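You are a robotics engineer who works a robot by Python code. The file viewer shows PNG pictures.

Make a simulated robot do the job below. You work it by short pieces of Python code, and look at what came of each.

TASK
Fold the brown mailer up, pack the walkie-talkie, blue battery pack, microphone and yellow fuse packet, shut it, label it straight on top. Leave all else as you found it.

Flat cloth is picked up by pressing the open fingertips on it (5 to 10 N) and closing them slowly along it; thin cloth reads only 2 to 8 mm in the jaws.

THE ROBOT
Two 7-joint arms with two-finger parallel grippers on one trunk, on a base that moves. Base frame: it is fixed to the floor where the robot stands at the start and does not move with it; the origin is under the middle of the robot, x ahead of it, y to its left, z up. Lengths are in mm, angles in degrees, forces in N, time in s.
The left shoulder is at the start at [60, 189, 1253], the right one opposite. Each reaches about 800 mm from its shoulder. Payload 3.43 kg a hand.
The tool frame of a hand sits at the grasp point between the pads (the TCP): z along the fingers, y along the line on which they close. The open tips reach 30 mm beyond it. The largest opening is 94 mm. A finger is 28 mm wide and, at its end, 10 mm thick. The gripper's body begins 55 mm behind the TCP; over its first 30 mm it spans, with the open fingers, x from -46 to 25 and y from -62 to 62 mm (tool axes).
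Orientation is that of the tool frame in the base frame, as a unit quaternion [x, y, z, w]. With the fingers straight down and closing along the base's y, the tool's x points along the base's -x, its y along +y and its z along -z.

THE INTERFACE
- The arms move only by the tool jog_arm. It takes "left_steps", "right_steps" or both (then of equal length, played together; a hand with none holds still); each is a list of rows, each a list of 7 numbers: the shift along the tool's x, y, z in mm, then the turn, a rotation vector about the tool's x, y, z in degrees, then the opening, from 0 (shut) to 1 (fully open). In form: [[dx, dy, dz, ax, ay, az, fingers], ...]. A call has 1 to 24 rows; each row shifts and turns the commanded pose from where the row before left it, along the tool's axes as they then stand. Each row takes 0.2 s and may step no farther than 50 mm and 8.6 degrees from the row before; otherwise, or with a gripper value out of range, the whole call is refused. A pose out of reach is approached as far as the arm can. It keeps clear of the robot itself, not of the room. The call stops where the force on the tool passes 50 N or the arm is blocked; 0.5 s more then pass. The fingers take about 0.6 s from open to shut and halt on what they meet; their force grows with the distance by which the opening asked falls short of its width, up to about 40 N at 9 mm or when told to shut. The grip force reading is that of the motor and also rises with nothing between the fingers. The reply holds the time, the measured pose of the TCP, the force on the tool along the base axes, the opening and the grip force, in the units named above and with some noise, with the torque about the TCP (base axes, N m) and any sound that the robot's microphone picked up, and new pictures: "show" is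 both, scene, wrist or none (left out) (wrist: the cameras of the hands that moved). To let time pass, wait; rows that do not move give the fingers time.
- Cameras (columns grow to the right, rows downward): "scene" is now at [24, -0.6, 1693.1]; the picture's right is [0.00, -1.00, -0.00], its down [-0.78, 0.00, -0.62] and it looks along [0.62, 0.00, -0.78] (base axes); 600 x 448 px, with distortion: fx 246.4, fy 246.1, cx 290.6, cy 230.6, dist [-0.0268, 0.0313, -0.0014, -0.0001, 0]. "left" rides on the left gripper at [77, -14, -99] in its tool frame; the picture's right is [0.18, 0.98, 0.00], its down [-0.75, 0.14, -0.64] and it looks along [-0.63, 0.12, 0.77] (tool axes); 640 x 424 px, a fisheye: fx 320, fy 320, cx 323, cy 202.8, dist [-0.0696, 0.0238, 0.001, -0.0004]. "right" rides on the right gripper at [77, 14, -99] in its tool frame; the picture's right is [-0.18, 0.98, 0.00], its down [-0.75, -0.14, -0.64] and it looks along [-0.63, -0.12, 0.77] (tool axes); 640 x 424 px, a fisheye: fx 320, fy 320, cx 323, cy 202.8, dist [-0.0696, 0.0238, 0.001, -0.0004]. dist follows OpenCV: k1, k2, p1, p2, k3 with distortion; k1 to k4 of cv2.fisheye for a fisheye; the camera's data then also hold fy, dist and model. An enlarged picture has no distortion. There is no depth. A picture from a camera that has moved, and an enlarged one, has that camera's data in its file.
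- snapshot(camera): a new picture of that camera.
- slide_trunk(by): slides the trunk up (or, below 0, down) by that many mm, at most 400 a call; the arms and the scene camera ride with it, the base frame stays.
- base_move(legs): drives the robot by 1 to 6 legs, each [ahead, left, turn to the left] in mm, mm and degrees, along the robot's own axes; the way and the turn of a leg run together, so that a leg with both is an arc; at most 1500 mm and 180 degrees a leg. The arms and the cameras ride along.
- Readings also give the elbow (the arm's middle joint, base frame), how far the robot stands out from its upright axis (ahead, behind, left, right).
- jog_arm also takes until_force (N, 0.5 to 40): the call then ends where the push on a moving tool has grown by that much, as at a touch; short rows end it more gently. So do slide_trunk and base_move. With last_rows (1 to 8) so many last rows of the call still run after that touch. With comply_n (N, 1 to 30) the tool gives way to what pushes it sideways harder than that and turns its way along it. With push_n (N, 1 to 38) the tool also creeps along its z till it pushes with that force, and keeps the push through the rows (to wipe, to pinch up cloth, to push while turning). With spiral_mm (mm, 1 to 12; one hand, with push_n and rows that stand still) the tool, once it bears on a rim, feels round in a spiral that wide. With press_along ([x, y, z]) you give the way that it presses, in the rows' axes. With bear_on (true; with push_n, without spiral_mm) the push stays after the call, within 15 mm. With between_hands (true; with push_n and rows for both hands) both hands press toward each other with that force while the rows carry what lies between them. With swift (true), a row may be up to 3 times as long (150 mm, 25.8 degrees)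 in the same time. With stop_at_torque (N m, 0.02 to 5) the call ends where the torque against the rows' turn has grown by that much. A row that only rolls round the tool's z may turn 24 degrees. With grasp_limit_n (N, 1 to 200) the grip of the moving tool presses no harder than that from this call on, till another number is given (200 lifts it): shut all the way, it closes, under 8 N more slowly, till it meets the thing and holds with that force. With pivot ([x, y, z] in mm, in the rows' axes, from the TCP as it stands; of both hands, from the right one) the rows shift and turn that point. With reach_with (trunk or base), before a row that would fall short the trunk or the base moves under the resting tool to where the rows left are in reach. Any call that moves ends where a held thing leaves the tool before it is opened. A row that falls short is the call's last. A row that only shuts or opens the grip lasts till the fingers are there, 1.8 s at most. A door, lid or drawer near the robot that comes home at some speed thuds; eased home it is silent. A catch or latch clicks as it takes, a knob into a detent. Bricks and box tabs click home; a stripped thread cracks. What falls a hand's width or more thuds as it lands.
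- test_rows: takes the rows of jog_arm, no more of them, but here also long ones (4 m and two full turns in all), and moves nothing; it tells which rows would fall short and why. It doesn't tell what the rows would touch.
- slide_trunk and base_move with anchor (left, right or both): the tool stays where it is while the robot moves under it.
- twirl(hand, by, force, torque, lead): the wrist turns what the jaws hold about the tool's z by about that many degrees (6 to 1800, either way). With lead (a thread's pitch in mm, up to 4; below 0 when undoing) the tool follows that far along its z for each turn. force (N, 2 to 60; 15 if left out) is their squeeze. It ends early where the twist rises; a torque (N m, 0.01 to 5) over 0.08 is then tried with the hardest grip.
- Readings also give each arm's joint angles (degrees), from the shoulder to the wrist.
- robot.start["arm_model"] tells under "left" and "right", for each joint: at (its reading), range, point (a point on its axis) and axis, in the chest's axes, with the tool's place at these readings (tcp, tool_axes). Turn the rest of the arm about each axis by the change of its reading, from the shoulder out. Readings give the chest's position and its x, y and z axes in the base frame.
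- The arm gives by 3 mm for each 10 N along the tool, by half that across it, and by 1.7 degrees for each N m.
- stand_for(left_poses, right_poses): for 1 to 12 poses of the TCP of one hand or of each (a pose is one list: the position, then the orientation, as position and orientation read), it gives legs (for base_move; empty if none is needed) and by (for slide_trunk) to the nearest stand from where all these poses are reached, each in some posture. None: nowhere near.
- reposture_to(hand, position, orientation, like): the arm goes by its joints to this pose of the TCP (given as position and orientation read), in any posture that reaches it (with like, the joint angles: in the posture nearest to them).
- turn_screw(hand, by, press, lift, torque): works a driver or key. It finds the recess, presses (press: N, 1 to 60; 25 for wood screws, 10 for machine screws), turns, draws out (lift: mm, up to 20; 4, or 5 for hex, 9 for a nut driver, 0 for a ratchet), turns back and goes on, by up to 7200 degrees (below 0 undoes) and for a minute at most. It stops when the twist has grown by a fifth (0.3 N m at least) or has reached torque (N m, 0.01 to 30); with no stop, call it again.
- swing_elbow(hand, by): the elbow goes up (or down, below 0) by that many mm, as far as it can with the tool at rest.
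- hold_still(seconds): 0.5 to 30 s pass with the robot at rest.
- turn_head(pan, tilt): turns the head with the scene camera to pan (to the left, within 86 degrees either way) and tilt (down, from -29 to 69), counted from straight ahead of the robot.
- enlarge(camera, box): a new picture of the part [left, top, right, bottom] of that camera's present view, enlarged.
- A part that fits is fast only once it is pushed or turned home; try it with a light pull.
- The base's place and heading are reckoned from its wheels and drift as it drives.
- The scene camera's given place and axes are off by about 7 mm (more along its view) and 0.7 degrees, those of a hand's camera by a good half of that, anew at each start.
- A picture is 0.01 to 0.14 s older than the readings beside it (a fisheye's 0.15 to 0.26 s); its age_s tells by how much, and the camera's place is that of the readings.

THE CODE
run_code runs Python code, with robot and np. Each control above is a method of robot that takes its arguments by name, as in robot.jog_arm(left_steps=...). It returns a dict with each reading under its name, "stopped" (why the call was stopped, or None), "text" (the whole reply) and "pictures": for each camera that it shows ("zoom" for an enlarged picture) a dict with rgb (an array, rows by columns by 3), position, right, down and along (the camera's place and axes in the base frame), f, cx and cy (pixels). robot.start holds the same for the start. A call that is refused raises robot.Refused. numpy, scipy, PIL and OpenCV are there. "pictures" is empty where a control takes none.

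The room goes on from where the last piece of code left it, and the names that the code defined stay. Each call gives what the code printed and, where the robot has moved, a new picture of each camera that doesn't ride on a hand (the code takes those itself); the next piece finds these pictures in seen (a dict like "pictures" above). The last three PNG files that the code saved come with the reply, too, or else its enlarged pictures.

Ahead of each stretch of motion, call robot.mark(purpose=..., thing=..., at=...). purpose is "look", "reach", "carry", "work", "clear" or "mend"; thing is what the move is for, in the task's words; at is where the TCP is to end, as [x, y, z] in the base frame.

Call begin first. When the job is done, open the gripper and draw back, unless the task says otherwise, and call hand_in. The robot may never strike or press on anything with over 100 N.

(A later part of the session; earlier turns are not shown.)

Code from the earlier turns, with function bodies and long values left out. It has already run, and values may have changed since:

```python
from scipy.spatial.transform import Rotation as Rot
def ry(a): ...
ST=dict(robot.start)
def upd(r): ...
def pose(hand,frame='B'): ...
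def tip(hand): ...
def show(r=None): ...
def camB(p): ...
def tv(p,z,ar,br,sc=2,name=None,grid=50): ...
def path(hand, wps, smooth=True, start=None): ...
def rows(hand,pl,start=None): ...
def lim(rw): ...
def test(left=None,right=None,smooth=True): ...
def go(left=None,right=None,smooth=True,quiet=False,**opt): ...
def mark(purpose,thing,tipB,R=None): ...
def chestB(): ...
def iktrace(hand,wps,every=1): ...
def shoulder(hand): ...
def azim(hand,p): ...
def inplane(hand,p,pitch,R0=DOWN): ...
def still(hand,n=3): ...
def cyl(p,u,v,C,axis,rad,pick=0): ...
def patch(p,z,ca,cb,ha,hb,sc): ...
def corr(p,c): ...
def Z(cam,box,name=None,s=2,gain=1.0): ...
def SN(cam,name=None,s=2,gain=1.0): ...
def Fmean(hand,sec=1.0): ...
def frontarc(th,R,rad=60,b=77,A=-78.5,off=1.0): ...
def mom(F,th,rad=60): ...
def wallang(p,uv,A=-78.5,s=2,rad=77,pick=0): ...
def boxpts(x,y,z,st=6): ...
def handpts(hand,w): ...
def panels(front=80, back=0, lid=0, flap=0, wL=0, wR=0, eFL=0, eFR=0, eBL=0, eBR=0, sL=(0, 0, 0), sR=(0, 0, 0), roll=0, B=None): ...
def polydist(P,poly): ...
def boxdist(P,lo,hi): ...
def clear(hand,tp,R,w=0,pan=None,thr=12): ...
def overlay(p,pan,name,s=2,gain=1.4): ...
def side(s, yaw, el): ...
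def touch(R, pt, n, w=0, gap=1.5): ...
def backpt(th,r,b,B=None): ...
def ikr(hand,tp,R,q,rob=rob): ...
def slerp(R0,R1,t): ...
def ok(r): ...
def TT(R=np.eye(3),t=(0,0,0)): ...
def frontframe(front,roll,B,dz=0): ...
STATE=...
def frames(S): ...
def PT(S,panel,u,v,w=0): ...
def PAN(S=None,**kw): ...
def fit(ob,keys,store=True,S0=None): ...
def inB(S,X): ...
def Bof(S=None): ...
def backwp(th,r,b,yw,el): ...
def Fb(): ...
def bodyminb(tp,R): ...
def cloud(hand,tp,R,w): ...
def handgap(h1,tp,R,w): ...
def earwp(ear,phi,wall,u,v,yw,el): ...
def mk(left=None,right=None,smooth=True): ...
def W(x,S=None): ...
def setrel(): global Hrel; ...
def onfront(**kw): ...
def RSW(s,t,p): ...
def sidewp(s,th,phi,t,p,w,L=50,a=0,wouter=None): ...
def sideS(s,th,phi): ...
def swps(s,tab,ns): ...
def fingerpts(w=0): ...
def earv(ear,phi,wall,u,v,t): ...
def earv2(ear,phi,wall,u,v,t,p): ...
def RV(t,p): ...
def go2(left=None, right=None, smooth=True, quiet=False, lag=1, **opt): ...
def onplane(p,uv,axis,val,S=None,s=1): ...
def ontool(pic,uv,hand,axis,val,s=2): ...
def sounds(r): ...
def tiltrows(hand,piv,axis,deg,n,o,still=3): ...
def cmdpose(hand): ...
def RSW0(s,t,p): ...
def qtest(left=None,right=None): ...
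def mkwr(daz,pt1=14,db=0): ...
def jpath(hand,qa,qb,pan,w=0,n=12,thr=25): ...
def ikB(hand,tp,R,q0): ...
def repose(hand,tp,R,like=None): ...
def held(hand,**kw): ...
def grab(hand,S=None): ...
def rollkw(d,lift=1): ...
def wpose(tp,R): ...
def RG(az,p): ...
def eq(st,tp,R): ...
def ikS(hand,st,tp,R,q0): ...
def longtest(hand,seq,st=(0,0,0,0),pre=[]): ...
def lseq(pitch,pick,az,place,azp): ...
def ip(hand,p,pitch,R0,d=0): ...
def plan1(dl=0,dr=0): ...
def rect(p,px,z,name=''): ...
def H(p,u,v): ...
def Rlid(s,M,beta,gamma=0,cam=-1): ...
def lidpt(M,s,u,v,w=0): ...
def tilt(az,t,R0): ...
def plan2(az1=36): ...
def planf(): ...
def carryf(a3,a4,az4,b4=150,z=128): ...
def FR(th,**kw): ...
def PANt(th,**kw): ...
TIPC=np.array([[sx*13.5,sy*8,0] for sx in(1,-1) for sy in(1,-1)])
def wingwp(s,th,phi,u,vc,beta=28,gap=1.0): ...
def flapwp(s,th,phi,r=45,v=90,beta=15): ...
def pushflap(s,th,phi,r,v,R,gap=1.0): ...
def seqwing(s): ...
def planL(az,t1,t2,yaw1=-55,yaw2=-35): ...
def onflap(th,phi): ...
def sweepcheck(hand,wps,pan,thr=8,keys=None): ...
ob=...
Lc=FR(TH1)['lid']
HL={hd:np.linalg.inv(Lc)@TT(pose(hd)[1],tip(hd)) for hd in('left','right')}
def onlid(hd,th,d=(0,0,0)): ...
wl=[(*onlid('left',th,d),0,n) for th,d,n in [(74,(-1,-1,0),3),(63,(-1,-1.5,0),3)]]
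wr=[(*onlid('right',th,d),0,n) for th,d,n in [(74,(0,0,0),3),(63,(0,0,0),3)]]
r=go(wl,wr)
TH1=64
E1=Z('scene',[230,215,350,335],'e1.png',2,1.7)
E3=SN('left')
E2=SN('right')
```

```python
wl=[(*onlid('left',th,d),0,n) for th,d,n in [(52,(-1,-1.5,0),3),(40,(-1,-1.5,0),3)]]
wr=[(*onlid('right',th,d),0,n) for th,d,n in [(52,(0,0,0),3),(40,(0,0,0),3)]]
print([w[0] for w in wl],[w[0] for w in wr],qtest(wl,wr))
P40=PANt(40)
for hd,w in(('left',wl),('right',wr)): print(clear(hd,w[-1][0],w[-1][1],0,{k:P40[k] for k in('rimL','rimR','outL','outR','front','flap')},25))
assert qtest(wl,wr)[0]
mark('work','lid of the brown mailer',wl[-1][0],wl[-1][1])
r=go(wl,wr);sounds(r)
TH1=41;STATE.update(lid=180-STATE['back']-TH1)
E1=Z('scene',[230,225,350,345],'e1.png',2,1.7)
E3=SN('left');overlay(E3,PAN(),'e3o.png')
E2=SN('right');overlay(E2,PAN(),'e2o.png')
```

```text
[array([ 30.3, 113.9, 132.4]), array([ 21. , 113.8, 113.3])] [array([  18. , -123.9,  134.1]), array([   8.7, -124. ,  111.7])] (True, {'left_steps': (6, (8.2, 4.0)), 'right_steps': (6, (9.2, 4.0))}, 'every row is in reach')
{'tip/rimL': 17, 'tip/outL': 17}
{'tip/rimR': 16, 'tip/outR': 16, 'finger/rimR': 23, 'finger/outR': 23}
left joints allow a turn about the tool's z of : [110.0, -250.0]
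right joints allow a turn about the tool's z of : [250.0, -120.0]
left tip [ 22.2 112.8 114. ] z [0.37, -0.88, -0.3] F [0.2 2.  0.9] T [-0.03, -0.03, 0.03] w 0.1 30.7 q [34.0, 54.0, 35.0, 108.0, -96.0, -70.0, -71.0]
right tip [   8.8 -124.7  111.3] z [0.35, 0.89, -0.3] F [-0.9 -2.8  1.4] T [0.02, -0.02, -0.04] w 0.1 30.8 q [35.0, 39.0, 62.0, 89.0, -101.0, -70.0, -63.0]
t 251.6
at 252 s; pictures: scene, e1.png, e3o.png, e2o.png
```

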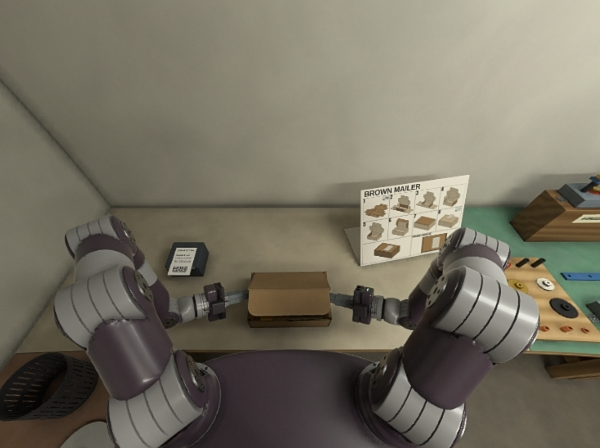

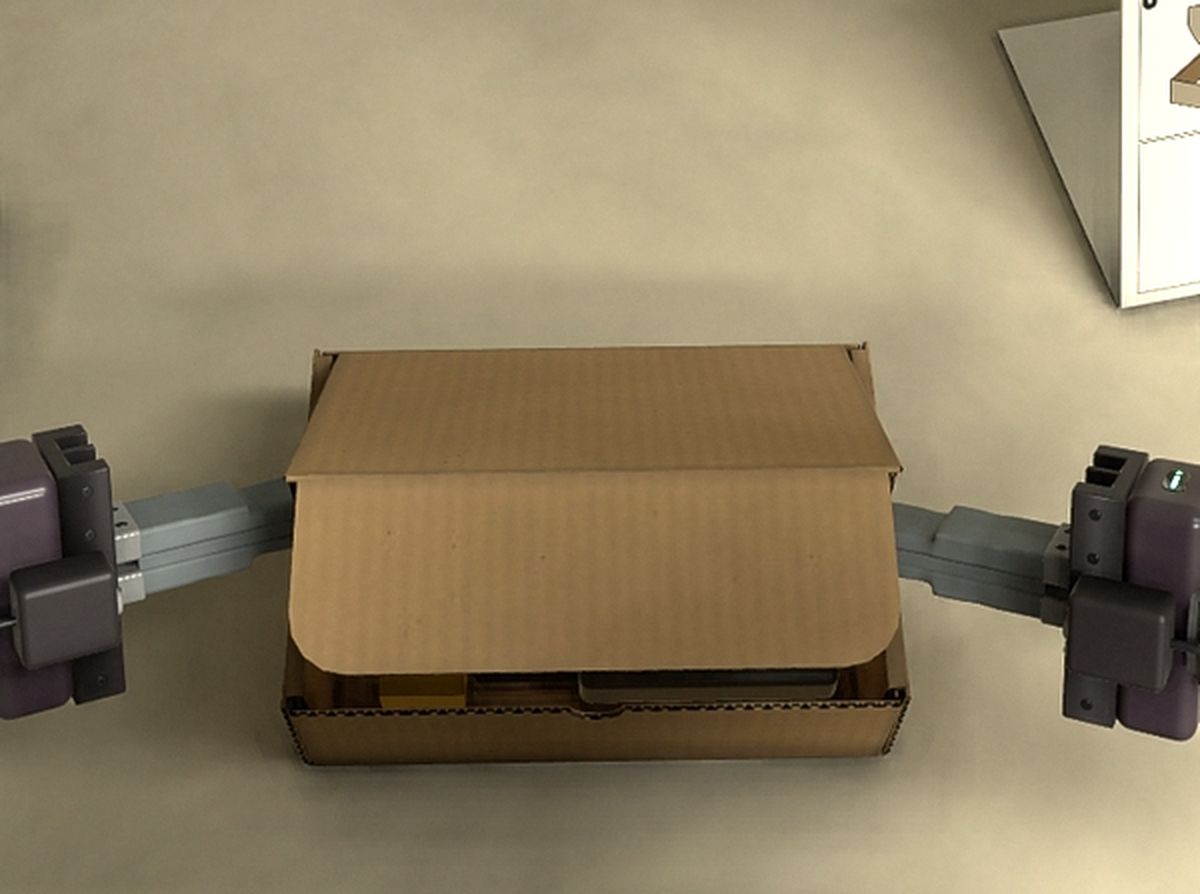

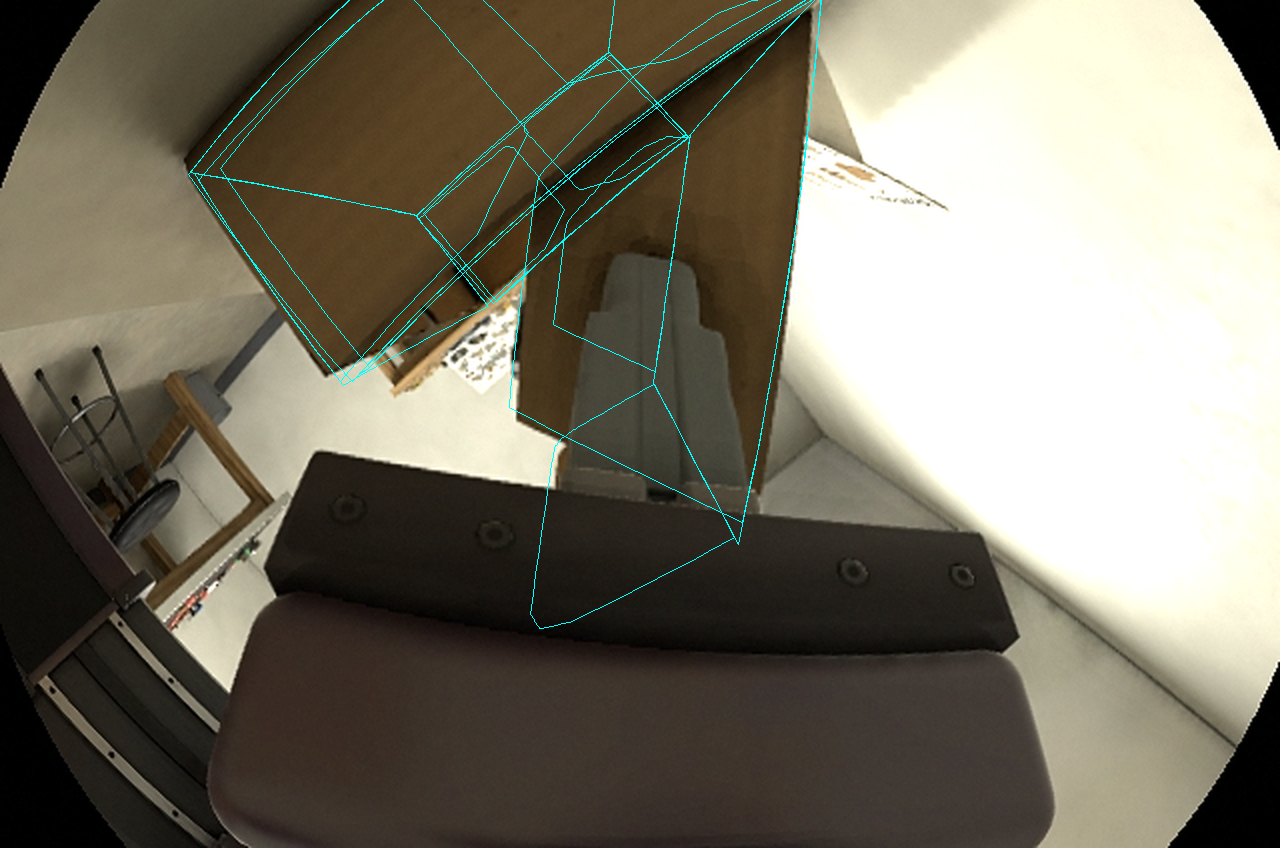

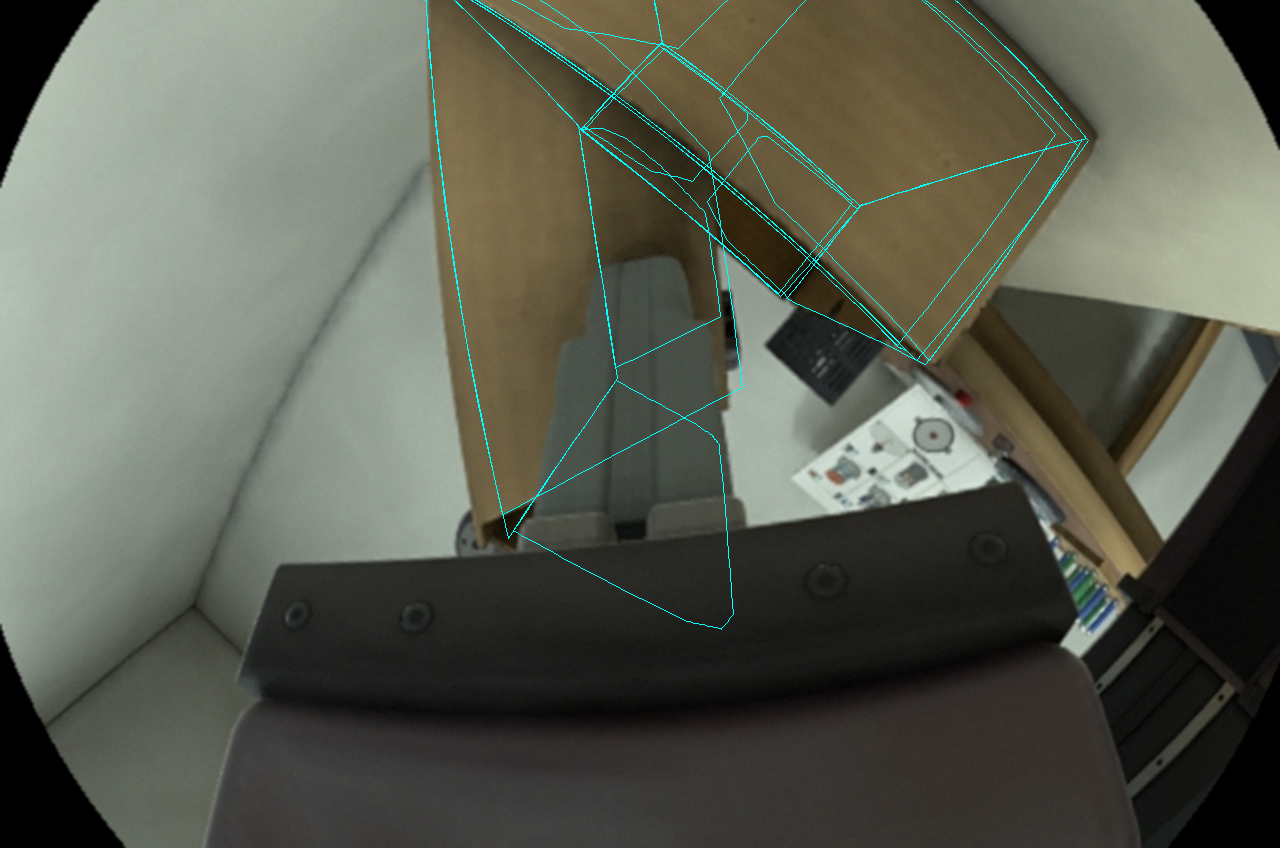

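```python
ob=[(E1,(287,713),'front',-77.3,125.5,0),(E1,(906,703),'front',-77.3,-125.5,0),
(E1,(306,764),'base',-82,127,-1),(E1,(885,755),'base',-82,-127,-1),
(E1,(334,353),'lid',0,117,-1),(E1,(846,345),'lid',0,-117,-1),
(E1,(287,477),'lid',160,117,-1),(E1,(902,467),'lid',160,-117,-1),
(E1,(335,673),'flap',71.5,95,0),(E1,(850,667),'flap',71.5,-95,0),
(E3,(517,420),'wL',130,68,0),(E3,(185,161),'base',-82,128.5,-1),(E3,(329,376),'front',-77.3,126.5,-1),
(E2,(1097,137),'base',-82,-128.5,-1),(E2,(932,364),'front',-77.3,-126.5,-1),(E2,(727,409),'wR',130,-68,0),(E2,(482,547),'lid',160,-117,0)]
fit(ob,['a','b','yaw','lid','wL','wR','flap','front','roll','pitch'],store=False)
fit(ob,['a','b','yaw','lid','wL','wR','flap','front'],store=True)
TH1=180-STATE['back']-STATE['lid'];print(TH1)
for hd in('left','right'): print((np.linalg.inv(FR(TH1)['lid'])@np.r_[tip(hd),1])[:3])
def pushpanel(M,s,u,v,R,gap=1.0):
    pt=lidpt(M,s,u,v);nn=M[:3,2];cs=TIPC@R.T;k=cs@nn
    wt=np.exp((k-k.max())/1.5);cc=(cs*wt[:,None]).sum(0)/wt.sum();cc=cc+nn*(k.max()-cc@nn)
    return pt-gap*nn-cc,R
c,C=chestB();print(c)
for beta,gam,thr in [(28,25,43),(20,25,35),(15,30,30),(10,30,25),(0,30,20)]:
    Rt=Rlid(1,FR(thr)['lid'],beta,gam);print(beta,gam,thr,np.round(Rt[:,2],2),np.degrees(Rot.from_matrix(pose('left')[1].T@Rt).magnitude()))
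    seq=[pushpanel(FR(th)['lid'],1,135,70,Rt) for th in (43,25,10,0)]
    print('  ',longtest('left',seq)[:150])
    for th,(t,Q) in zip((43,25,10,0),seq):
        P_=PANt(th);print('    ',th,t,clear('left',t,Q,0,{k:P_[k] for k in('lid','rimL','outL','front','back')},12),ikB('left',t,Q,np.array(ST['left_joint angles']))[0])
```

```text
{'a': 36.8, 'b': -7.3, 'yaw': 0.2, 'lid': 46.1, 'wL': 90.7, 'wR': 98.1, 'flap': 70.1, 'front': 87.6, 'roll': -0.6, 'pitch': 0.4} res [1.3 1.7 3.2 0.8 3.3 2.3 2.  1.3 1.5 0.2 1.9 0.5 1.7 1.1 1.2 0.4 1.8]
{'a': 36.4, 'b': -6.3, 'yaw': 0.3, 'lid': 46.7, 'wL': 91.5, 'wR': 96.5, 'flap': 69.8, 'front': 87.2} res [0.8 1.7 1.9 1.6 3.3 2.5 1.2 0.4 1.9 0.6 3.  2.6 4.2 1.6 1.3 0.7 2.3]
43.534176738554365
[ 93.4 119.2  39.7]
[ 102.3 -118.2   51.9]
[-327.8   -5.2  394. ]
28 25 43 [ 0.6 -0.8 -0.1] 24.7564615952964
   every row is in reach
     43 [ 18.1  61.5 186.2] {'tip/lid': -1, 'finger/lid': -1} [ 23.7  52.6  42.6 118.4 -77.3 -95.  -74.2]
     25 [ -6.3  61.1 151.8] {'tip/lid': -1, 'finger/lid': -1} [ 27.6  60.3  45.8 112.7 -80.9 -93.7 -79.8]
     10 [-17.1  61.  118.3] {'tip/lid': -1, 'finger/lid': -1} [ 29.8  67.8  46.4 106.3 -82.7 -92.5 -81.6]
     0 [-19.4  61.   94.9] {'tip/lid': -1, 'finger/lid': -1, 'finger/rimL': 8, 'finger/outL': 8, 'finger/front': -1, 'cam/table': 0} [ 30.3  72.9  45.6 101.7 -83.1 -92.2 -81.4]
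20 25 35 [ 0.5 -0.8  0.1] 26.67895851172621
   every row is in reach
     43 [ 22.8  66.5 178.3] {'tip/lid': -1, 'finger/lid': -1} [ 25.3  61.9  39.9 106.4 -88.4 -99.2 -76.9]
     25 [ -9.4  62.6 151.2] {'tip/lid': -1, 'finger/lid': -1} [ 29.   68.1  42.8 103.1 -92.4 -97.3 -82.8]
     10 [-20.3  62.5 117.7] {'tip/lid': -1, 'finger/lid': -1, 'finger/rimL': 11, 'finger/outL': 11, 'finger/front': 9, 'cam/table': 2} [ 30.9  75.6  42.3  97.1 -94.2 -96.1 -83.7]
     0 [-22.5  62.5  94.3] {'tip/lid': -1, 'tip/front': 10, 'finger/lid': -1, 'finger/rimL': 0, 'finger/outL': -1, 'finger/front': -1, 'cam/table': 0} [ 31.4  80.8  41.   92.7 -94.5 -95.9 -83.1]
15 30 30 [ 0.5 -0.8  0.3] 34.788624842403365
   every row is in reach
     43 [ 30.3  69.7 172.2] {'tip/lid': -1, 'finger/lid': -1, 'body/rimL': 6, 'body/outL': 6} [  23.1   70.8   37.4   96.8  -91.7 -107.7  -77.8]
     25 [-10.8  64.5 150.3] {'tip/lid': -1, 'finger/lid': -1, 'body/rimL': 5, 'body/outL': 2, 'body/front': 1} [  27.1   76.1   40.6   95.2  -97.1 -105.4  -84.7]
     10 [-22.1  64.3 117. ] {'tip/lid': -1, 'finger/lid': -1, 'finger/rimL': 3, 'finger/outL': 1, 'finger/front': -1, 'body/outL': 9, 'body/front': 9, 'wrist/table': 0, 'cam/table': 0} [  28.9   83.7   39.2   89.3  -98.7 -104.3  -85. ]
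     0 [-24.4  64.3  93.5] {'tip/lid': -1, 'tip/front': 6, 'finger/lid': -1, 'finger/rimL': -1, 'finger/outL': -1, 'finger/front': -1, 'body/table': 0, 'body/outL': 11, 'body/front': 11, 'wrist/table': 0, 'cam/table': 0} [  29.3   89.    37.4   84.8  -98.8 -104.3  -83.9]
10 30 25 [ 0.4 -0.8  0.4] 39.47810951446674
   every row is in reach
     43 [ 33.6  69.6 171.2] {'tip/lid': -1, 'finger/lid': -1, 'body/rimL': 0, 'body/outL': -1} [  21.4   75.2   34.2   90.4  -95.8 -111.2  -79. ]
     25 [ -8.8  66.1 147.5] {'tip/lid': -1, 'finger/lid': -1, 'body/rimL': 1, 'body/outL': -1, 'body/front': -1, 'wrist/table': 4, 'cam/table': 9} [  25.1   80.3   37.    89.1 -101.5 -108.8  -85.7]
     10 [-23.8  65.3 115.9] {'tip/lid': -1, 'finger/lid': -1, 'finger/rimL': 0, 'finger/outL': -1, 'finger/front': -1, 'body/table': 0, 'body/outL': 1, 'body/front': 1, 'wrist/table': 0, 'cam/table': 0} [  26.9   87.6   35.8   83.8 -103.4 -107.8  -86.4]
     0 [-26.   65.3  92.5] {'tip/lid': -1, 'tip/front': 3, 'finger/lid': -1, 'finger/rimL': -1, 'finger/outL': -1, 'finger/front': -1, 'body/table': 0, 'body/outL': 2, 'body/front': 4, 'wrist/table': 0, 'cam/table': 0} [  27.2   93.1   33.7   79.3 -103.3 -107.9  -85.2]
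0 30 20 [ 0.2 -0.9  0.5] 48.282168380099904
   every row is in reach
     43 [ 34.6  67.7 173.2] {'tip/lid': -1, 'finger/lid': -1, 'body/rimL': -1, 'body/outL': -1, 'wrist/table': 6} [  19.3  100.   -12.2  108.1 -105.2 -113.   -84.3]
     25 [  6.5  67.5 140.3] {'tip/lid': -1, 'finger/lid': -1, 'finger/rimL': 7, 'finger/outL': 7, 'body/table': 12, 'body/rimL': 1, 'body/outL': -1, 'body/front': -1, 'wrist/table': 0, 'cam/table': 2} [  20.5  107.2  -11.9  103.9 -108.  -113.   -87.8]
     10 [-24.4  67.3 113.9] {'tip/lid': -1, 'finger/lid': -1, 'finger/rimL': -1, 'finger/outL': -1, 'finger/front': -1, 'body/table': 0, 'body/outL': -1, 'body/front': -1, 'wrist/table': 0, 'cam/table': 0} [  22.9   93.1   29.4   75.7 -109.9 -113.   -86.6]
     0 [-27.7  67.3  90.6] {'tip/lid': -1, 'tip/front': 0, 'finger/lid': -1, 'finger/rimL': -1, 'finger/outL': -1, 'finger/front': -1, 'body/table': 0, 'body/outL': -1, 'body/front': -1, 'wrist/table': 0, 'cam/table': 0} [  23.2  100.8   22.6   74.6 -110.1 -113.   -86.3]
at 252 s; pictures: scene
```

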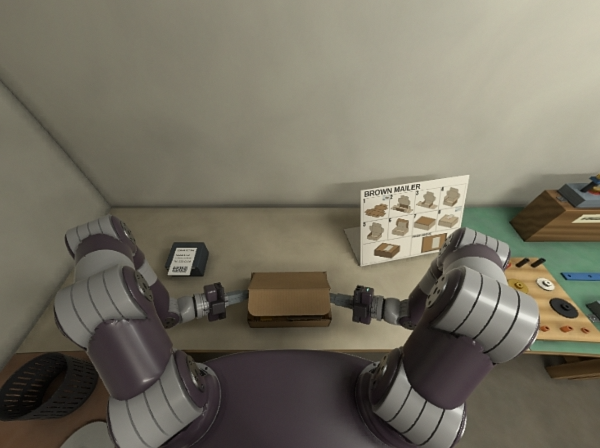

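```python
STATE['flap']=56
for beta,gam,thr in [(28,-25,43),(28,-20,30),(20,-25,35),(15,-30,30),(10,-30,25),(20,-35,25)]:
    Rt=Rlid(1,FR(thr)['lid'],beta,gam);print(beta,gam,thr,np.round(Rt[:,2],2),np.degrees(Rot.from_matrix(pose('left')[1].T@Rt).magnitude()))
    seq=[pushpanel(FR(th)['lid'],1,135,60,Rt) for th in (43,25,10,0)]
    print('  ',longtest('left',seq)[:150])
    for th,(t,Q) in zip((43,25,10,0),seq):
        P_=PANt(th);print('    ',th,t,clear('left',t,Q,0,{k:P_[k] for k in('lid','rimL','outL','front','back')},12),ikB('left',t,Q,np.array(ST['left_joint angles']))[0])
print('RIGHT')
for beta,gam,thr in [(28,0,43),(35,0,43),(35,-10,35),(40,-10,30),(35,-20,30),(45,-15,25)]:
    Rf=Rlid(-1,FR(thr)['lid'],beta,gam);print(beta,gam,thr,np.round(Rf[:,2],2),np.degrees(Rot.from_matrix(pose('right')[1].T@Rf).magnitude()))
    ps=[(43,55,52),(40,85,54),(33,108,54),(22,108,42)]
    seq=[pushpanel(FR(th,flap=ph)['flap'],-1,r_,65,Rf) for th,ph,r_ in ps]
    print('  ',longtest('right',seq)[:150])
    for (th,ph,r_),(t,Q) in zip(ps,seq):
        P_=PANt(th,flap=ph);print('    ',th,t,clear('right',t,Q,0,{k:P_[k] for k in('lid','flap','rimR','outR','front')},10),ikB('right',t,Q,np.array(ST['right_joint angles']))[0])
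```

```text
28 -25 43 [ 0.1 -0.8 -0.6] 25.629139138757097
   every row is in reach
     43 [ 34.6  55.7 170.9] {'tip/lid': -1, 'finger/lid': -1} [ 11.8  34.   24.7 118.7 -97.1 -53.9 -52.2]
     25 [ -5.9  46.4 146.1] {'tip/lid': -1, 'finger/lid': 3} [ 11.6  35.1  30.6 122.2 -89.2 -53.3 -65.1]
     10 [-20.6  44.3 114.4] {'tip/lid': -1, 'finger/lid': 5} [ 11.8  39.9  34.8 119.2 -85.  -53.6 -72.6]
     0 [-22.9  44.2  91. ] {'tip/lid': -1, 'finger/lid': 6} [ 11.9  44.1  36.6 115.5 -83.4 -53.8 -75.5]
28 -20 30 [ 0.3 -0.8 -0.5] 22.652925033518212
   every row is in reach
     43 [ 34.7  56.9 173.8] {'tip/lid': -1, 'finger/lid': -1} [ 15.3  33.1  32.  120.6 -84.8 -60.6 -76.1]
     25 [  6.9  54.5 140.8] {'tip/lid': -1, 'finger/lid': -1} [ 16.6  37.4  37.6 119.2 -81.3 -61.4 -85.9]
     10 [-21.3  45.4 113.3] {'tip/lid': -1, 'finger/lid': 1} [ 16.5  41.5  43.3 117.5 -77.  -62.9 -94.7]
     0 [-24.8  44.7  90.1] {'tip/lid': -1, 'tip/front': 10, 'finger/lid': 3, 'finger/front': 11} [ 16.6  46.1  44.8 113.5 -76.  -63.4 -97.1]
20 -25 35 [ 0.1 -0.8 -0.5] 26.83039324700669
   every row is in reach
     43 [ 35.1  54.4 171.7] {'tip/lid': -1, 'finger/lid': -1} [  13.4   37.3   25.5  114.6 -101.3  -59.   -57.3]
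     25 [ -2.1  49.3 143.7] {'tip/lid': -1, 'finger/lid': 1} [ 14.3  39.3  30.7 117.  -96.2 -57.5 -68.6]
     10 [-22.2  45.8 114.5] {'tip/lid': -1, 'finger/lid': 3} [ 14.6  43.4  34.8 115.1 -92.5 -57.  -76.2]
     0 [-24.6  45.8  91.1] {'tip/lid': -1, 'finger/lid': 4} [ 14.8  47.7  36.3 111.5 -91.3 -56.9 -78.6]
15 -30 30 [-0.  -0.8 -0.6] 33.53860536984135
   every row is in reach
     43 [ 35.2  52.7 172.3] {'tip/lid': -1, 'finger/lid': 1} [  11.8   37.3   24.1  112.5 -106.6  -58.3  -56.7]
     25 [  4.   50.6 140.9] {'tip/lid': -1, 'finger/lid': 3} [  12.7   40.    28.7  114.  -102.   -56.2  -66.8]
     10 [-23.2  46.4 113.8] {'tip/lid': -1, 'finger/lid': 4} [ 13.2  42.9  33.3 114.  -97.3 -54.9 -75.7]
     0 [-26.   46.3  90.5] {'tip/lid': -1, 'tip/front': 11, 'finger/lid': 5} [ 13.3  47.1  34.7 110.6 -95.9 -54.6 -78.4]
10 -30 25 [-0.1 -0.8 -0.5] 36.407483108175455
   every row is in reach
     43 [ 35.1  51.7 173. ] {'tip/lid': -1, 'finger/lid': 1} [  12.    38.8   24.1  110.2 -109.1  -60.7  -59.1]
     25 [  7.   50.8 140.1] {'tip/lid': -1, 'finger/lid': 2} [  13.    42.    28.3  111.  -105.5  -58.3  -68.1]
     10 [-23.6  47.5 113.6] {'tip/lid': -1, 'finger/lid': 3} [  13.8   44.6   32.8  111.7 -101.4  -56.4  -77.2]
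     0 [-26.9  47.3  90.3] {'tip/lid': -1, 'tip/front': 9, 'finger/lid': 4} [  14.    48.7   34.2  108.4 -100.1  -56.   -79.7]
20 -35 25 [ 0.1 -0.8 -0.6] 38.2238972019499
   every row is in reach
     43 [ 35.   52.9 174.3] {'tip/lid': -1, 'finger/lid': 1} [  9.7  30.5  26.2 118.5 -97.3 -51.1 -67.3]
     25 [ 10.5  52.5 139.7] {'tip/lid': -1, 'finger/lid': 4} [ 10.6  33.9  31.7 118.  -91.4 -50.5 -78.1]
     10 [-17.9  47.1 110.6] {'tip/lid': -1, 'finger/lid': 6} [ 10.6  36.6  37.8 117.2 -84.7 -50.8 -88.5]
     0 [-26.7  45.1  88.4] {'tip/lid': -1, 'tip/front': 7, 'finger/lid': 7} [ 10.5  40.1  40.7 114.4 -81.8 -51.2 -93. ]
RIGHT
28 0 43 [ 0.3  0.9 -0.3] 2.9435229455953653
   every row is in reach
     43 [-53.  -65.5 191.8] {'tip/flap': -1, 'finger/flap': 2} [ 30.3  17.4  64.2 116.4 -92.9 -69.4 -69.5]
     40 [-51.  -65.5 153.2] {'tip/flap': -1, 'finger/flap': 9} [ 29.9  25.2  68.4 107.1 -91.5 -69.4 -72.4]
     33 [-44.9 -65.5 116.1] {'tip/flap': -1, 'finger/flap': 4} [ 28.9  33.5  70.3  97.9 -90.2 -69.8 -73.4]
     22 [-48.1 -65.5  98.9] {'tip/flap': -1, 'tip/front': 4, 'finger/flap': 2} [ 29.4  37.5  71.2  94.1 -90.2 -69.6 -74.6]
35 0 43 [ 0.4  0.8 -0.4] 7.86482802755752
   right hand would fall short: row 1, 2 (row 1: the arm would meet the robot's body; short by 8.0 mm and 0.0 degrees; another posture of the arm reaches
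     43 [-52.4 -64.1 191.2] {'tip/flap': -1, 'finger/flap': 4} [ 28.   12.5  65.5 122.2 -82.7 -68.1 -74.4]
     40 [-50.3 -64.1 152.6] {'tip/flap': -1} [ 27.6  20.1  70.7 112.5 -81.1 -68.7 -77.7]
     33 [-44.3 -64.1 115.5] {'tip/flap': -1, 'finger/flap': 6} [ 26.5  28.3  73.5 102.7 -79.7 -69.3 -78.9]
     22 [-47.5 -64.1  98.3] {'tip/flap': -1, 'tip/front': 4, 'finger/flap': 3} [ 27.1  32.2  74.9  98.6 -79.8 -69.3 -80.2]
35 -10 35 [ 0.4  0.8 -0.5] 13.534137948324608
   right hand would fall short: row 1 (row 1: the arm would meet the robot's body; short by 5.0 mm and 1.0 degrees; another posture of the arm reaches th
     43 [-55.1 -62.9 189.5] {'tip/flap': -1, 'finger/flap': 5} [ 25.6   7.4  66.4 122.9 -82.  -64.7 -82.7]
     40 [-49.9 -63.2 154. ] {'tip/flap': -1} [ 24.8  14.5  71.4 113.7 -80.  -65.4 -85.8]
     33 [-45.  -65.5 112.9] {'tip/flap': -1, 'finger/flap': 7} [ 24.8  23.5  75.1 102.8 -79.1 -65.7 -87.9]
     22 [-48.3 -65.6  95.5] {'tip/flap': -1, 'tip/front': 5, 'finger/flap': 4} [ 25.4  27.5  76.8  98.6 -79.  -65.8 -89.5]
40 -10 30 [ 0.5  0.8 -0.4] 19.274089215361542
   right hand would fall short: row 1, 2, 3, 4 (row 1: the arm would meet the robot's body; short by 29.0 mm and 4.0 degrees; the last pose is in reach w
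     43 [-55.5 -61.9 188.5] {'tip/flap': -1, 'finger/flap': 4} [ 24.9   5.6  71.1 124.9 -72.9 -68.9 -94.5]
     40 [-49.5 -62.1 153.9] {'tip/flap': -1} [ 23.8  13.   76.  115.2 -70.9 -70.1 -96.9]
     33 [-44.2 -64.5 111.7] {'tip/flap': -1, 'finger/flap': 10} [ 23.8  22.6  80.  103.3 -70.4 -70.6 -98.5]
     22 [-47.6 -64.6  93.8] {'tip/flap': -1, 'tip/front': 4, 'finger/flap': 7, 'finger/front': 10} [ 24.5  26.8  81.7  98.6 -70.6 -70.8 -99.9]
35 -20 30 [ 0.3  0.8 -0.5] 23.968880686334504
   right hand would fall short: row 2, 3, 4 (row 2: the arm would meet the robot's body; short by 29.0 mm and 0.0 degrees; another posture of the arm rea
     43 [-56.9 -61.9 187.5] {'tip/flap': -1, 'finger/flap': 6} [ 21.    1.1  65.9 125.2 -79.1 -59.6 -87.7]
     40 [-51.  -62.2 152.9] {'tip/flap': -1} [ 20.3   7.9  71.4 116.2 -76.5 -60.5 -91.5]
     33 [-45.2 -66.9 111.4] {'tip/flap': -1, 'finger/flap': 7} [ 21.2  16.9  76.  105.1 -75.9 -60.8 -94.3]
     22 [-48.5 -67.2  93.5] {'tip/flap': -1, 'tip/front': 5, 'finger/flap': 4, 'finger/front': 10} [ 21.8  20.8  78.1 100.9 -75.5 -61.1 -96.2]
45 -15 25 [ 0.6  0.7 -0.5] 28.502744749276705
   right hand would fall short: row 1, 2, 3, 4 (row 1: the arm would meet the robot's body; short by 44.0 mm and 10.0 degrees; the last pose is in reach 
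     43 [-56.1 -60.7 186.6] {'tip/flap': -1, 'finger/flap': 5} [  19.2    2.9   73.9  128.3  -60.4  -73.1 -106. ]
     40 [-49.8 -60.7 152.4] {'tip/flap': -1} [  17.9   10.6   79.   118.1  -58.7  -74.9 -108. ]
     33 [-43.2 -64.1 110.6] {'tip/flap': -1} [  18.6   20.1   83.3  105.6  -58.9  -75.2 -109.2]
     22 [-46.9 -64.6  91.8] {'tip/flap': -1, 'tip/front': 3, 'finger/flap': 9, 'finger/front': 9} [  19.5   24.7   85.3  100.3  -59.4  -75.5 -110.7]
at 252 s; pictures: scene
```

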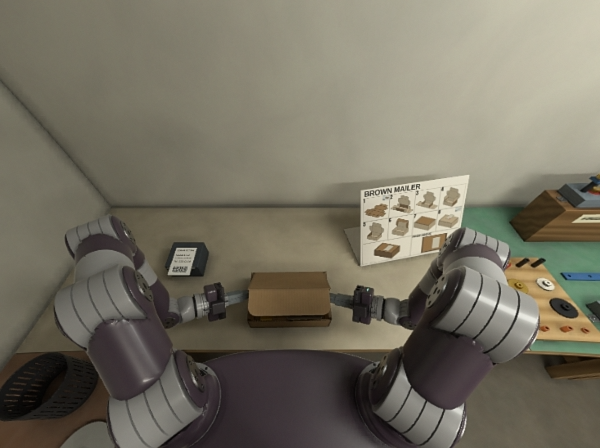

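```python
L=FR(TH1)['lid'];Rt=Rlid(1,FR(30)['lid'],15,-30);R0=pose('left')[1]
wl=[(lidpt(L,1,96,136,33),slerp(R0,Rt,0.12),0,2),(lidpt(L,1,112,134,-19),slerp(R0,Rt,0.55),0,3),(lidpt(L,1,130,75,-27),Rt,0,3),(*pushpanel(FR(TH1-0.5)['lid'],1,135,55,Rt),0,2)]
print(qtest(wl));P_=PAN(wL=88);sweepcheck('left',wl,P_,8,['lid','flap','wL','rimL','outL'])
assert qtest(wl)[0]
mark('reach','lid of the brown mailer',wl[-1][0],Rt)
r=go(wl);sounds(r)
STATE['wL']=88
E1=Z('scene',[230,225,350,345],'e1.png',2,1.7)
E3=SN('left');overlay(E3,PAN(),'e3o.png')
E2=SN('right');overlay(E2,PAN(),'e2o.png')
```

```text
(True, {'left_steps': (10, (26.9, 5.0))}, 'every row is in reach')
1 [ 23.  124.2 116.1] {'tip/wL': 4}
9 [ 38.8  56.6 183.3] {'tip/lid': 7}
10 [ 35.3  47.7 172.4] {'tip/lid': -1, 'finger/lid': 0}
left joints allow a turn about the tool's z of : [120.0, -230.0]
left tip [ 34.   47.5 171.3] z [-0.01, -0.83, -0.55] F [1.5 2.2 2.9] T [-0.05, 0.05, -0.02] w 0.1 30.5 q [11.0, 36.0, 25.0, 113.0, -106.0, -58.0, -57.0]
right tip [   8.7 -125.5  111. ] z [0.35, 0.89, -0.3] F [-0.5 -2.  -2.3] T [-0.04, -0.03, 0.0] w 0.1 30.7 q [35.0, 39.0, 62.0, 89.0, -101.0, -70.0, -63.0]
t 253.9
at 254 s; pictures: scene, e1.png, e3o.png, e2o.png
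```

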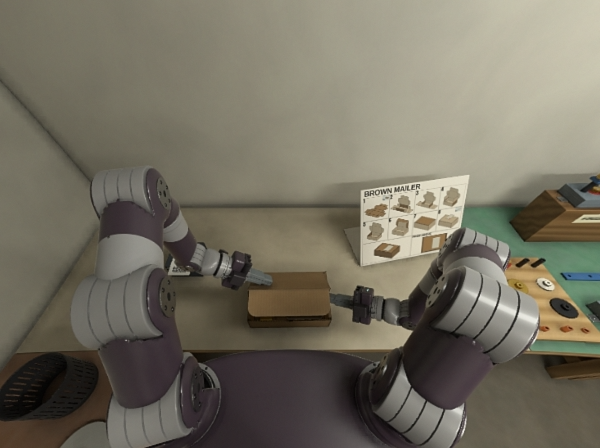

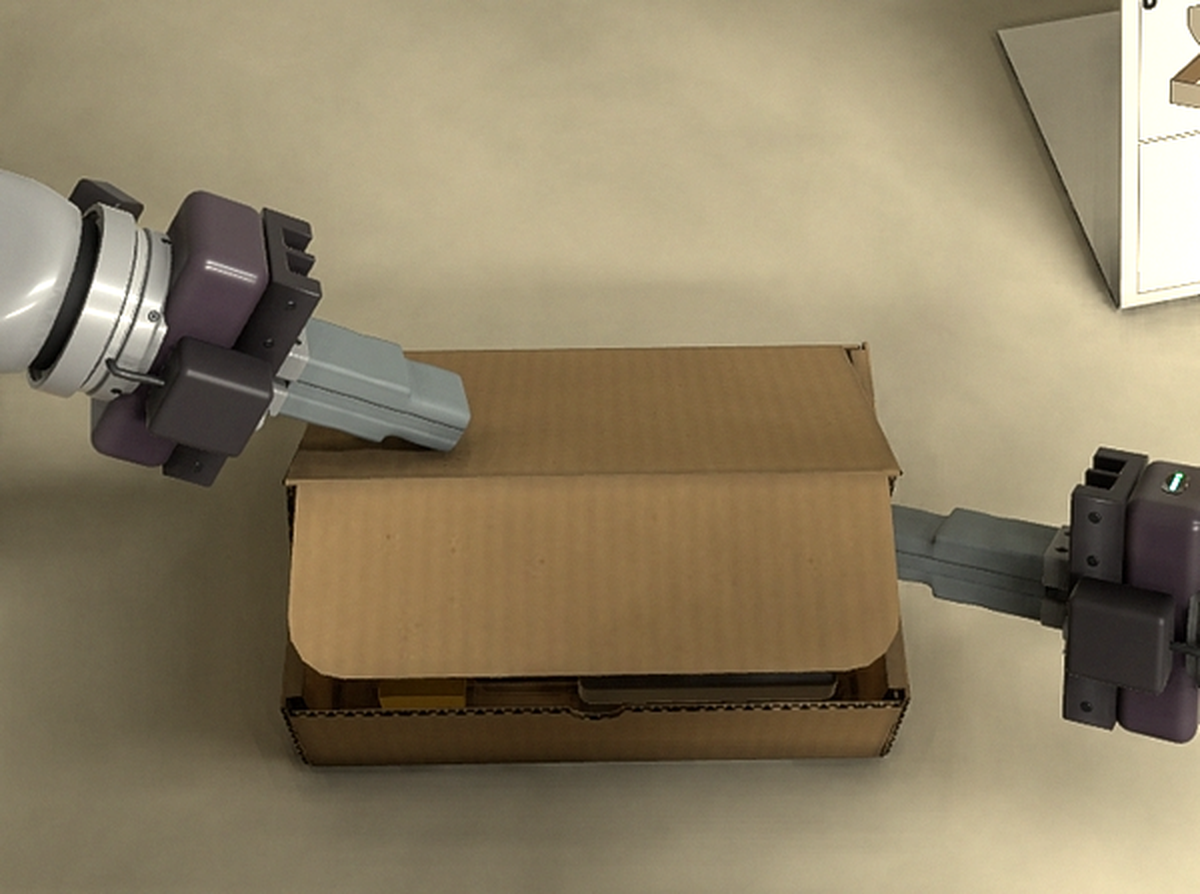

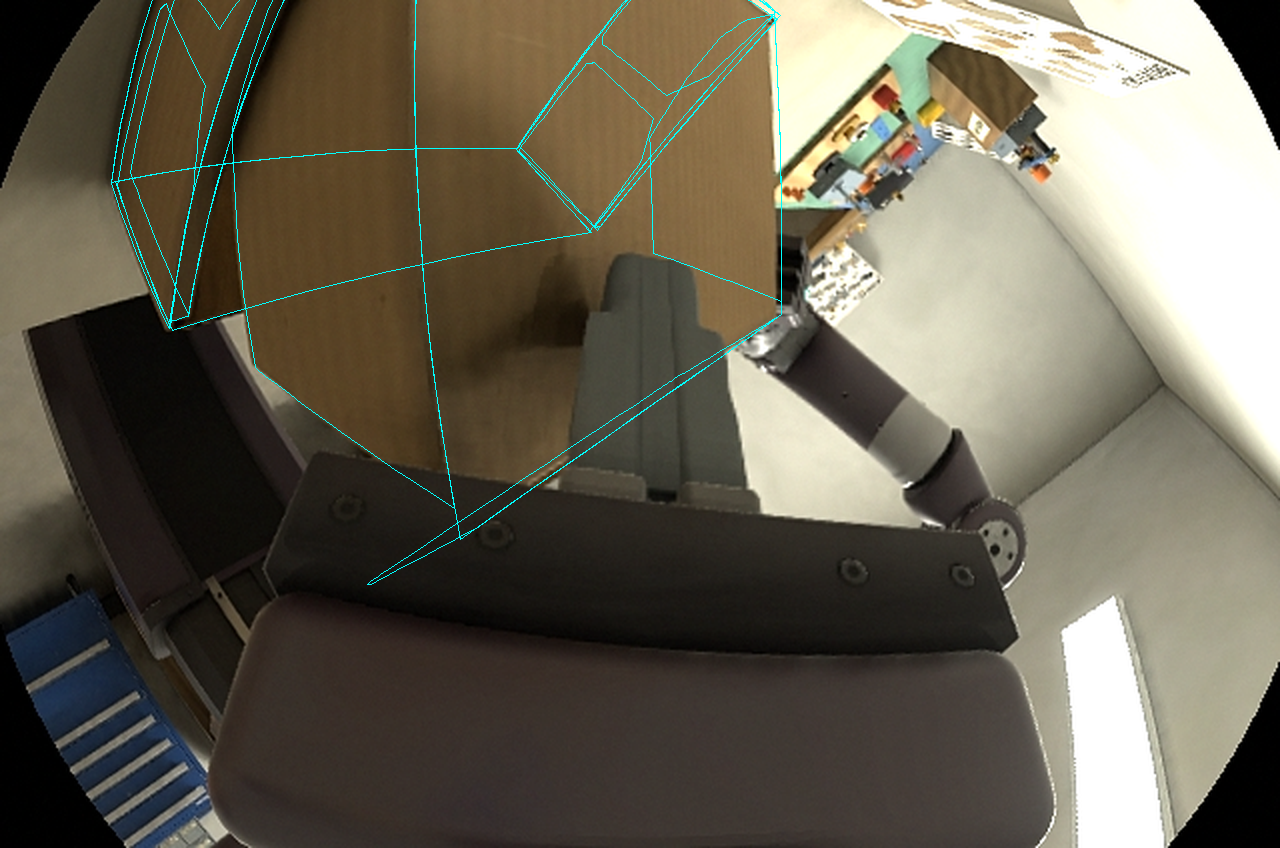

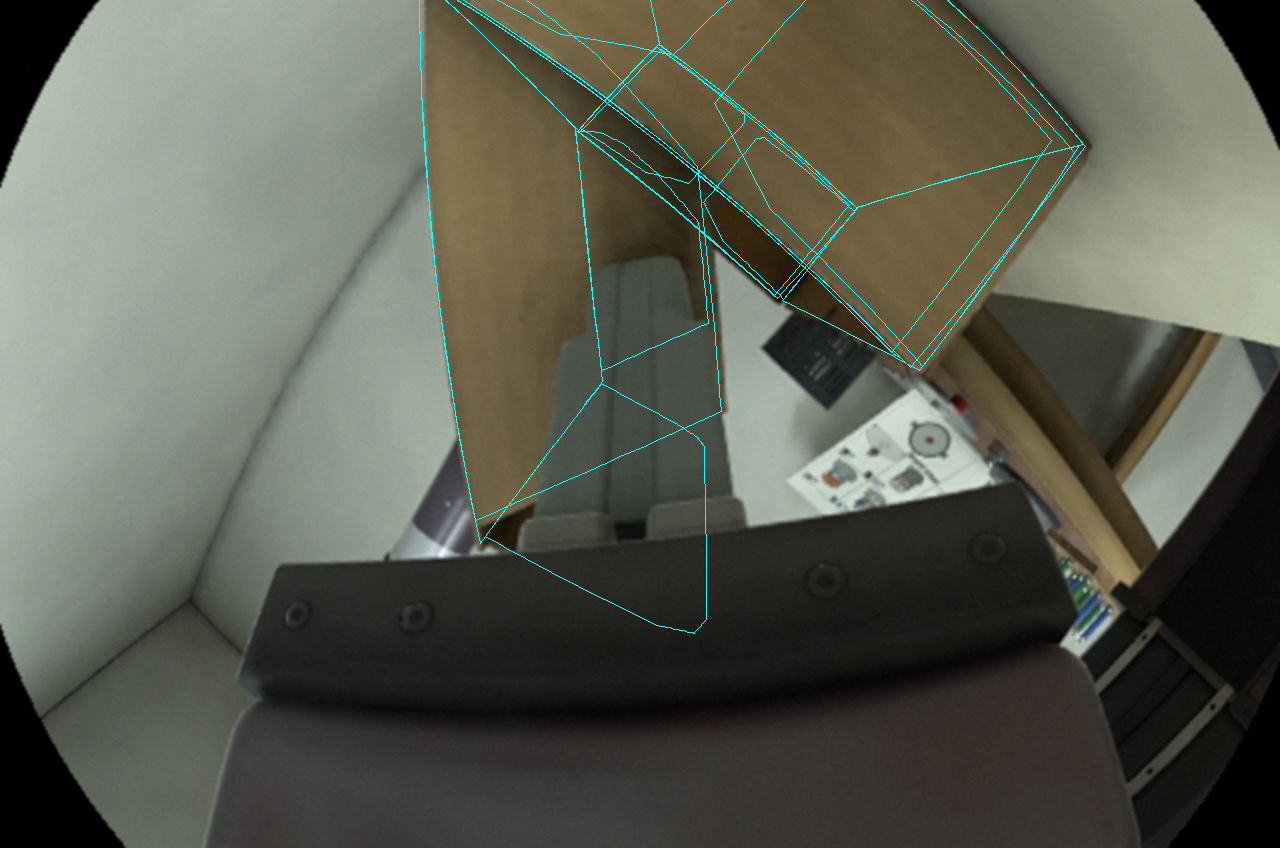

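```python
Rf=pose('right')[1];Rf=Rlid(-1,FR(43)['lid'],29,0);Rt=Rlid(1,FR(30)['lid'],15,-30)
Fl=FR(43,flap=56)['flap']
def fl(th,ph,r_,v=70): return pushpanel(FR(th,flap=ph)['flap'],-1,r_,v,Rf)
def top(th,u=135,v=55,gap=1.0): return pushpanel(FR(th)['lid'],1,u,v,Rt,gap)
t0=fl(43,56,52)[0]
wr=[(tip('right')+[-8,-19,9],Rf,0,2),(np.array([-42,-143,183.]),Rf,0,3),(t0+[-2,-42,12],Rf,0,2),(t0+[0,-4,3],Rf,0,2),(*fl(42,70,53),0,2),(*fl(40,86,54),0,2),(*fl(37,99,55),0,2),(*fl(33,106,55),0,2)]
wl=[(*top(43),0,9),(*top(42),0,2),(*top(40),0,2),(*top(37),0,2),(*top(33),0,2)]
print(qtest(wl,wr));sweepcheck('right',wr[:4],PANt(43,flap=56,wR=88),9,['lid','flap','wR','rimR','outR','front'])
assert qtest(wl,wr)[0]
mark('work','tuck flap of the brown mailer',wr[-1][0],Rf)
r=go(wl,wr);sounds(r)
TH1=33;STATE.update(wR=88,flap=106,lid=180-STATE['back']-TH1)
E1=Z('scene',[230,235,350,355],'e1.png',2,1.7)
E3=SN('left');overlay(E3,PAN(),'e3o.png')
E2=SN('right');overlay(E2,PAN(),'e2o.png')
```

```text
(True, {'left_steps': (17, (5.1, 0.0)), 'right_steps': (17, (31.1, 1.6))}, 'every row is in reach')
1 [   6.2 -138.4  113.7] {'tip/wR': 5}
8 [-54.5 -94.3 201.2] {'tip/flap': 9}
9 [-52.7 -74.3 193.8] {'tip/flap': 1, 'finger/flap': 6}
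left joints allow a turn about the tool's z of : [120.0, -230.0]
right joints allow a turn about the tool's z of : [140.0, -110.0]
left tip [ 18.7  47.3 155.4] z [-0.01, -0.84, -0.55] F [ 0.7  0.4 -0.4] T [0.01, -0.0, -0.02] w 0.1 30.0 q [12.0, 37.0, 28.0, 113.0, -104.0, -57.0, -62.0]
right tip [-47.6 -69.4 116.3] z [0.35, 0.88, -0.33] F [-3.2 -0.5  4. ] T [0.07, -0.06, 0.08] w 0.1 31.3 q [30.0, 31.0, 73.0, 97.0, -91.0, -69.0, -74.0]
t 257.7
at 258 s; pictures: scene, e1.png, e3o.png, e2o.png
```

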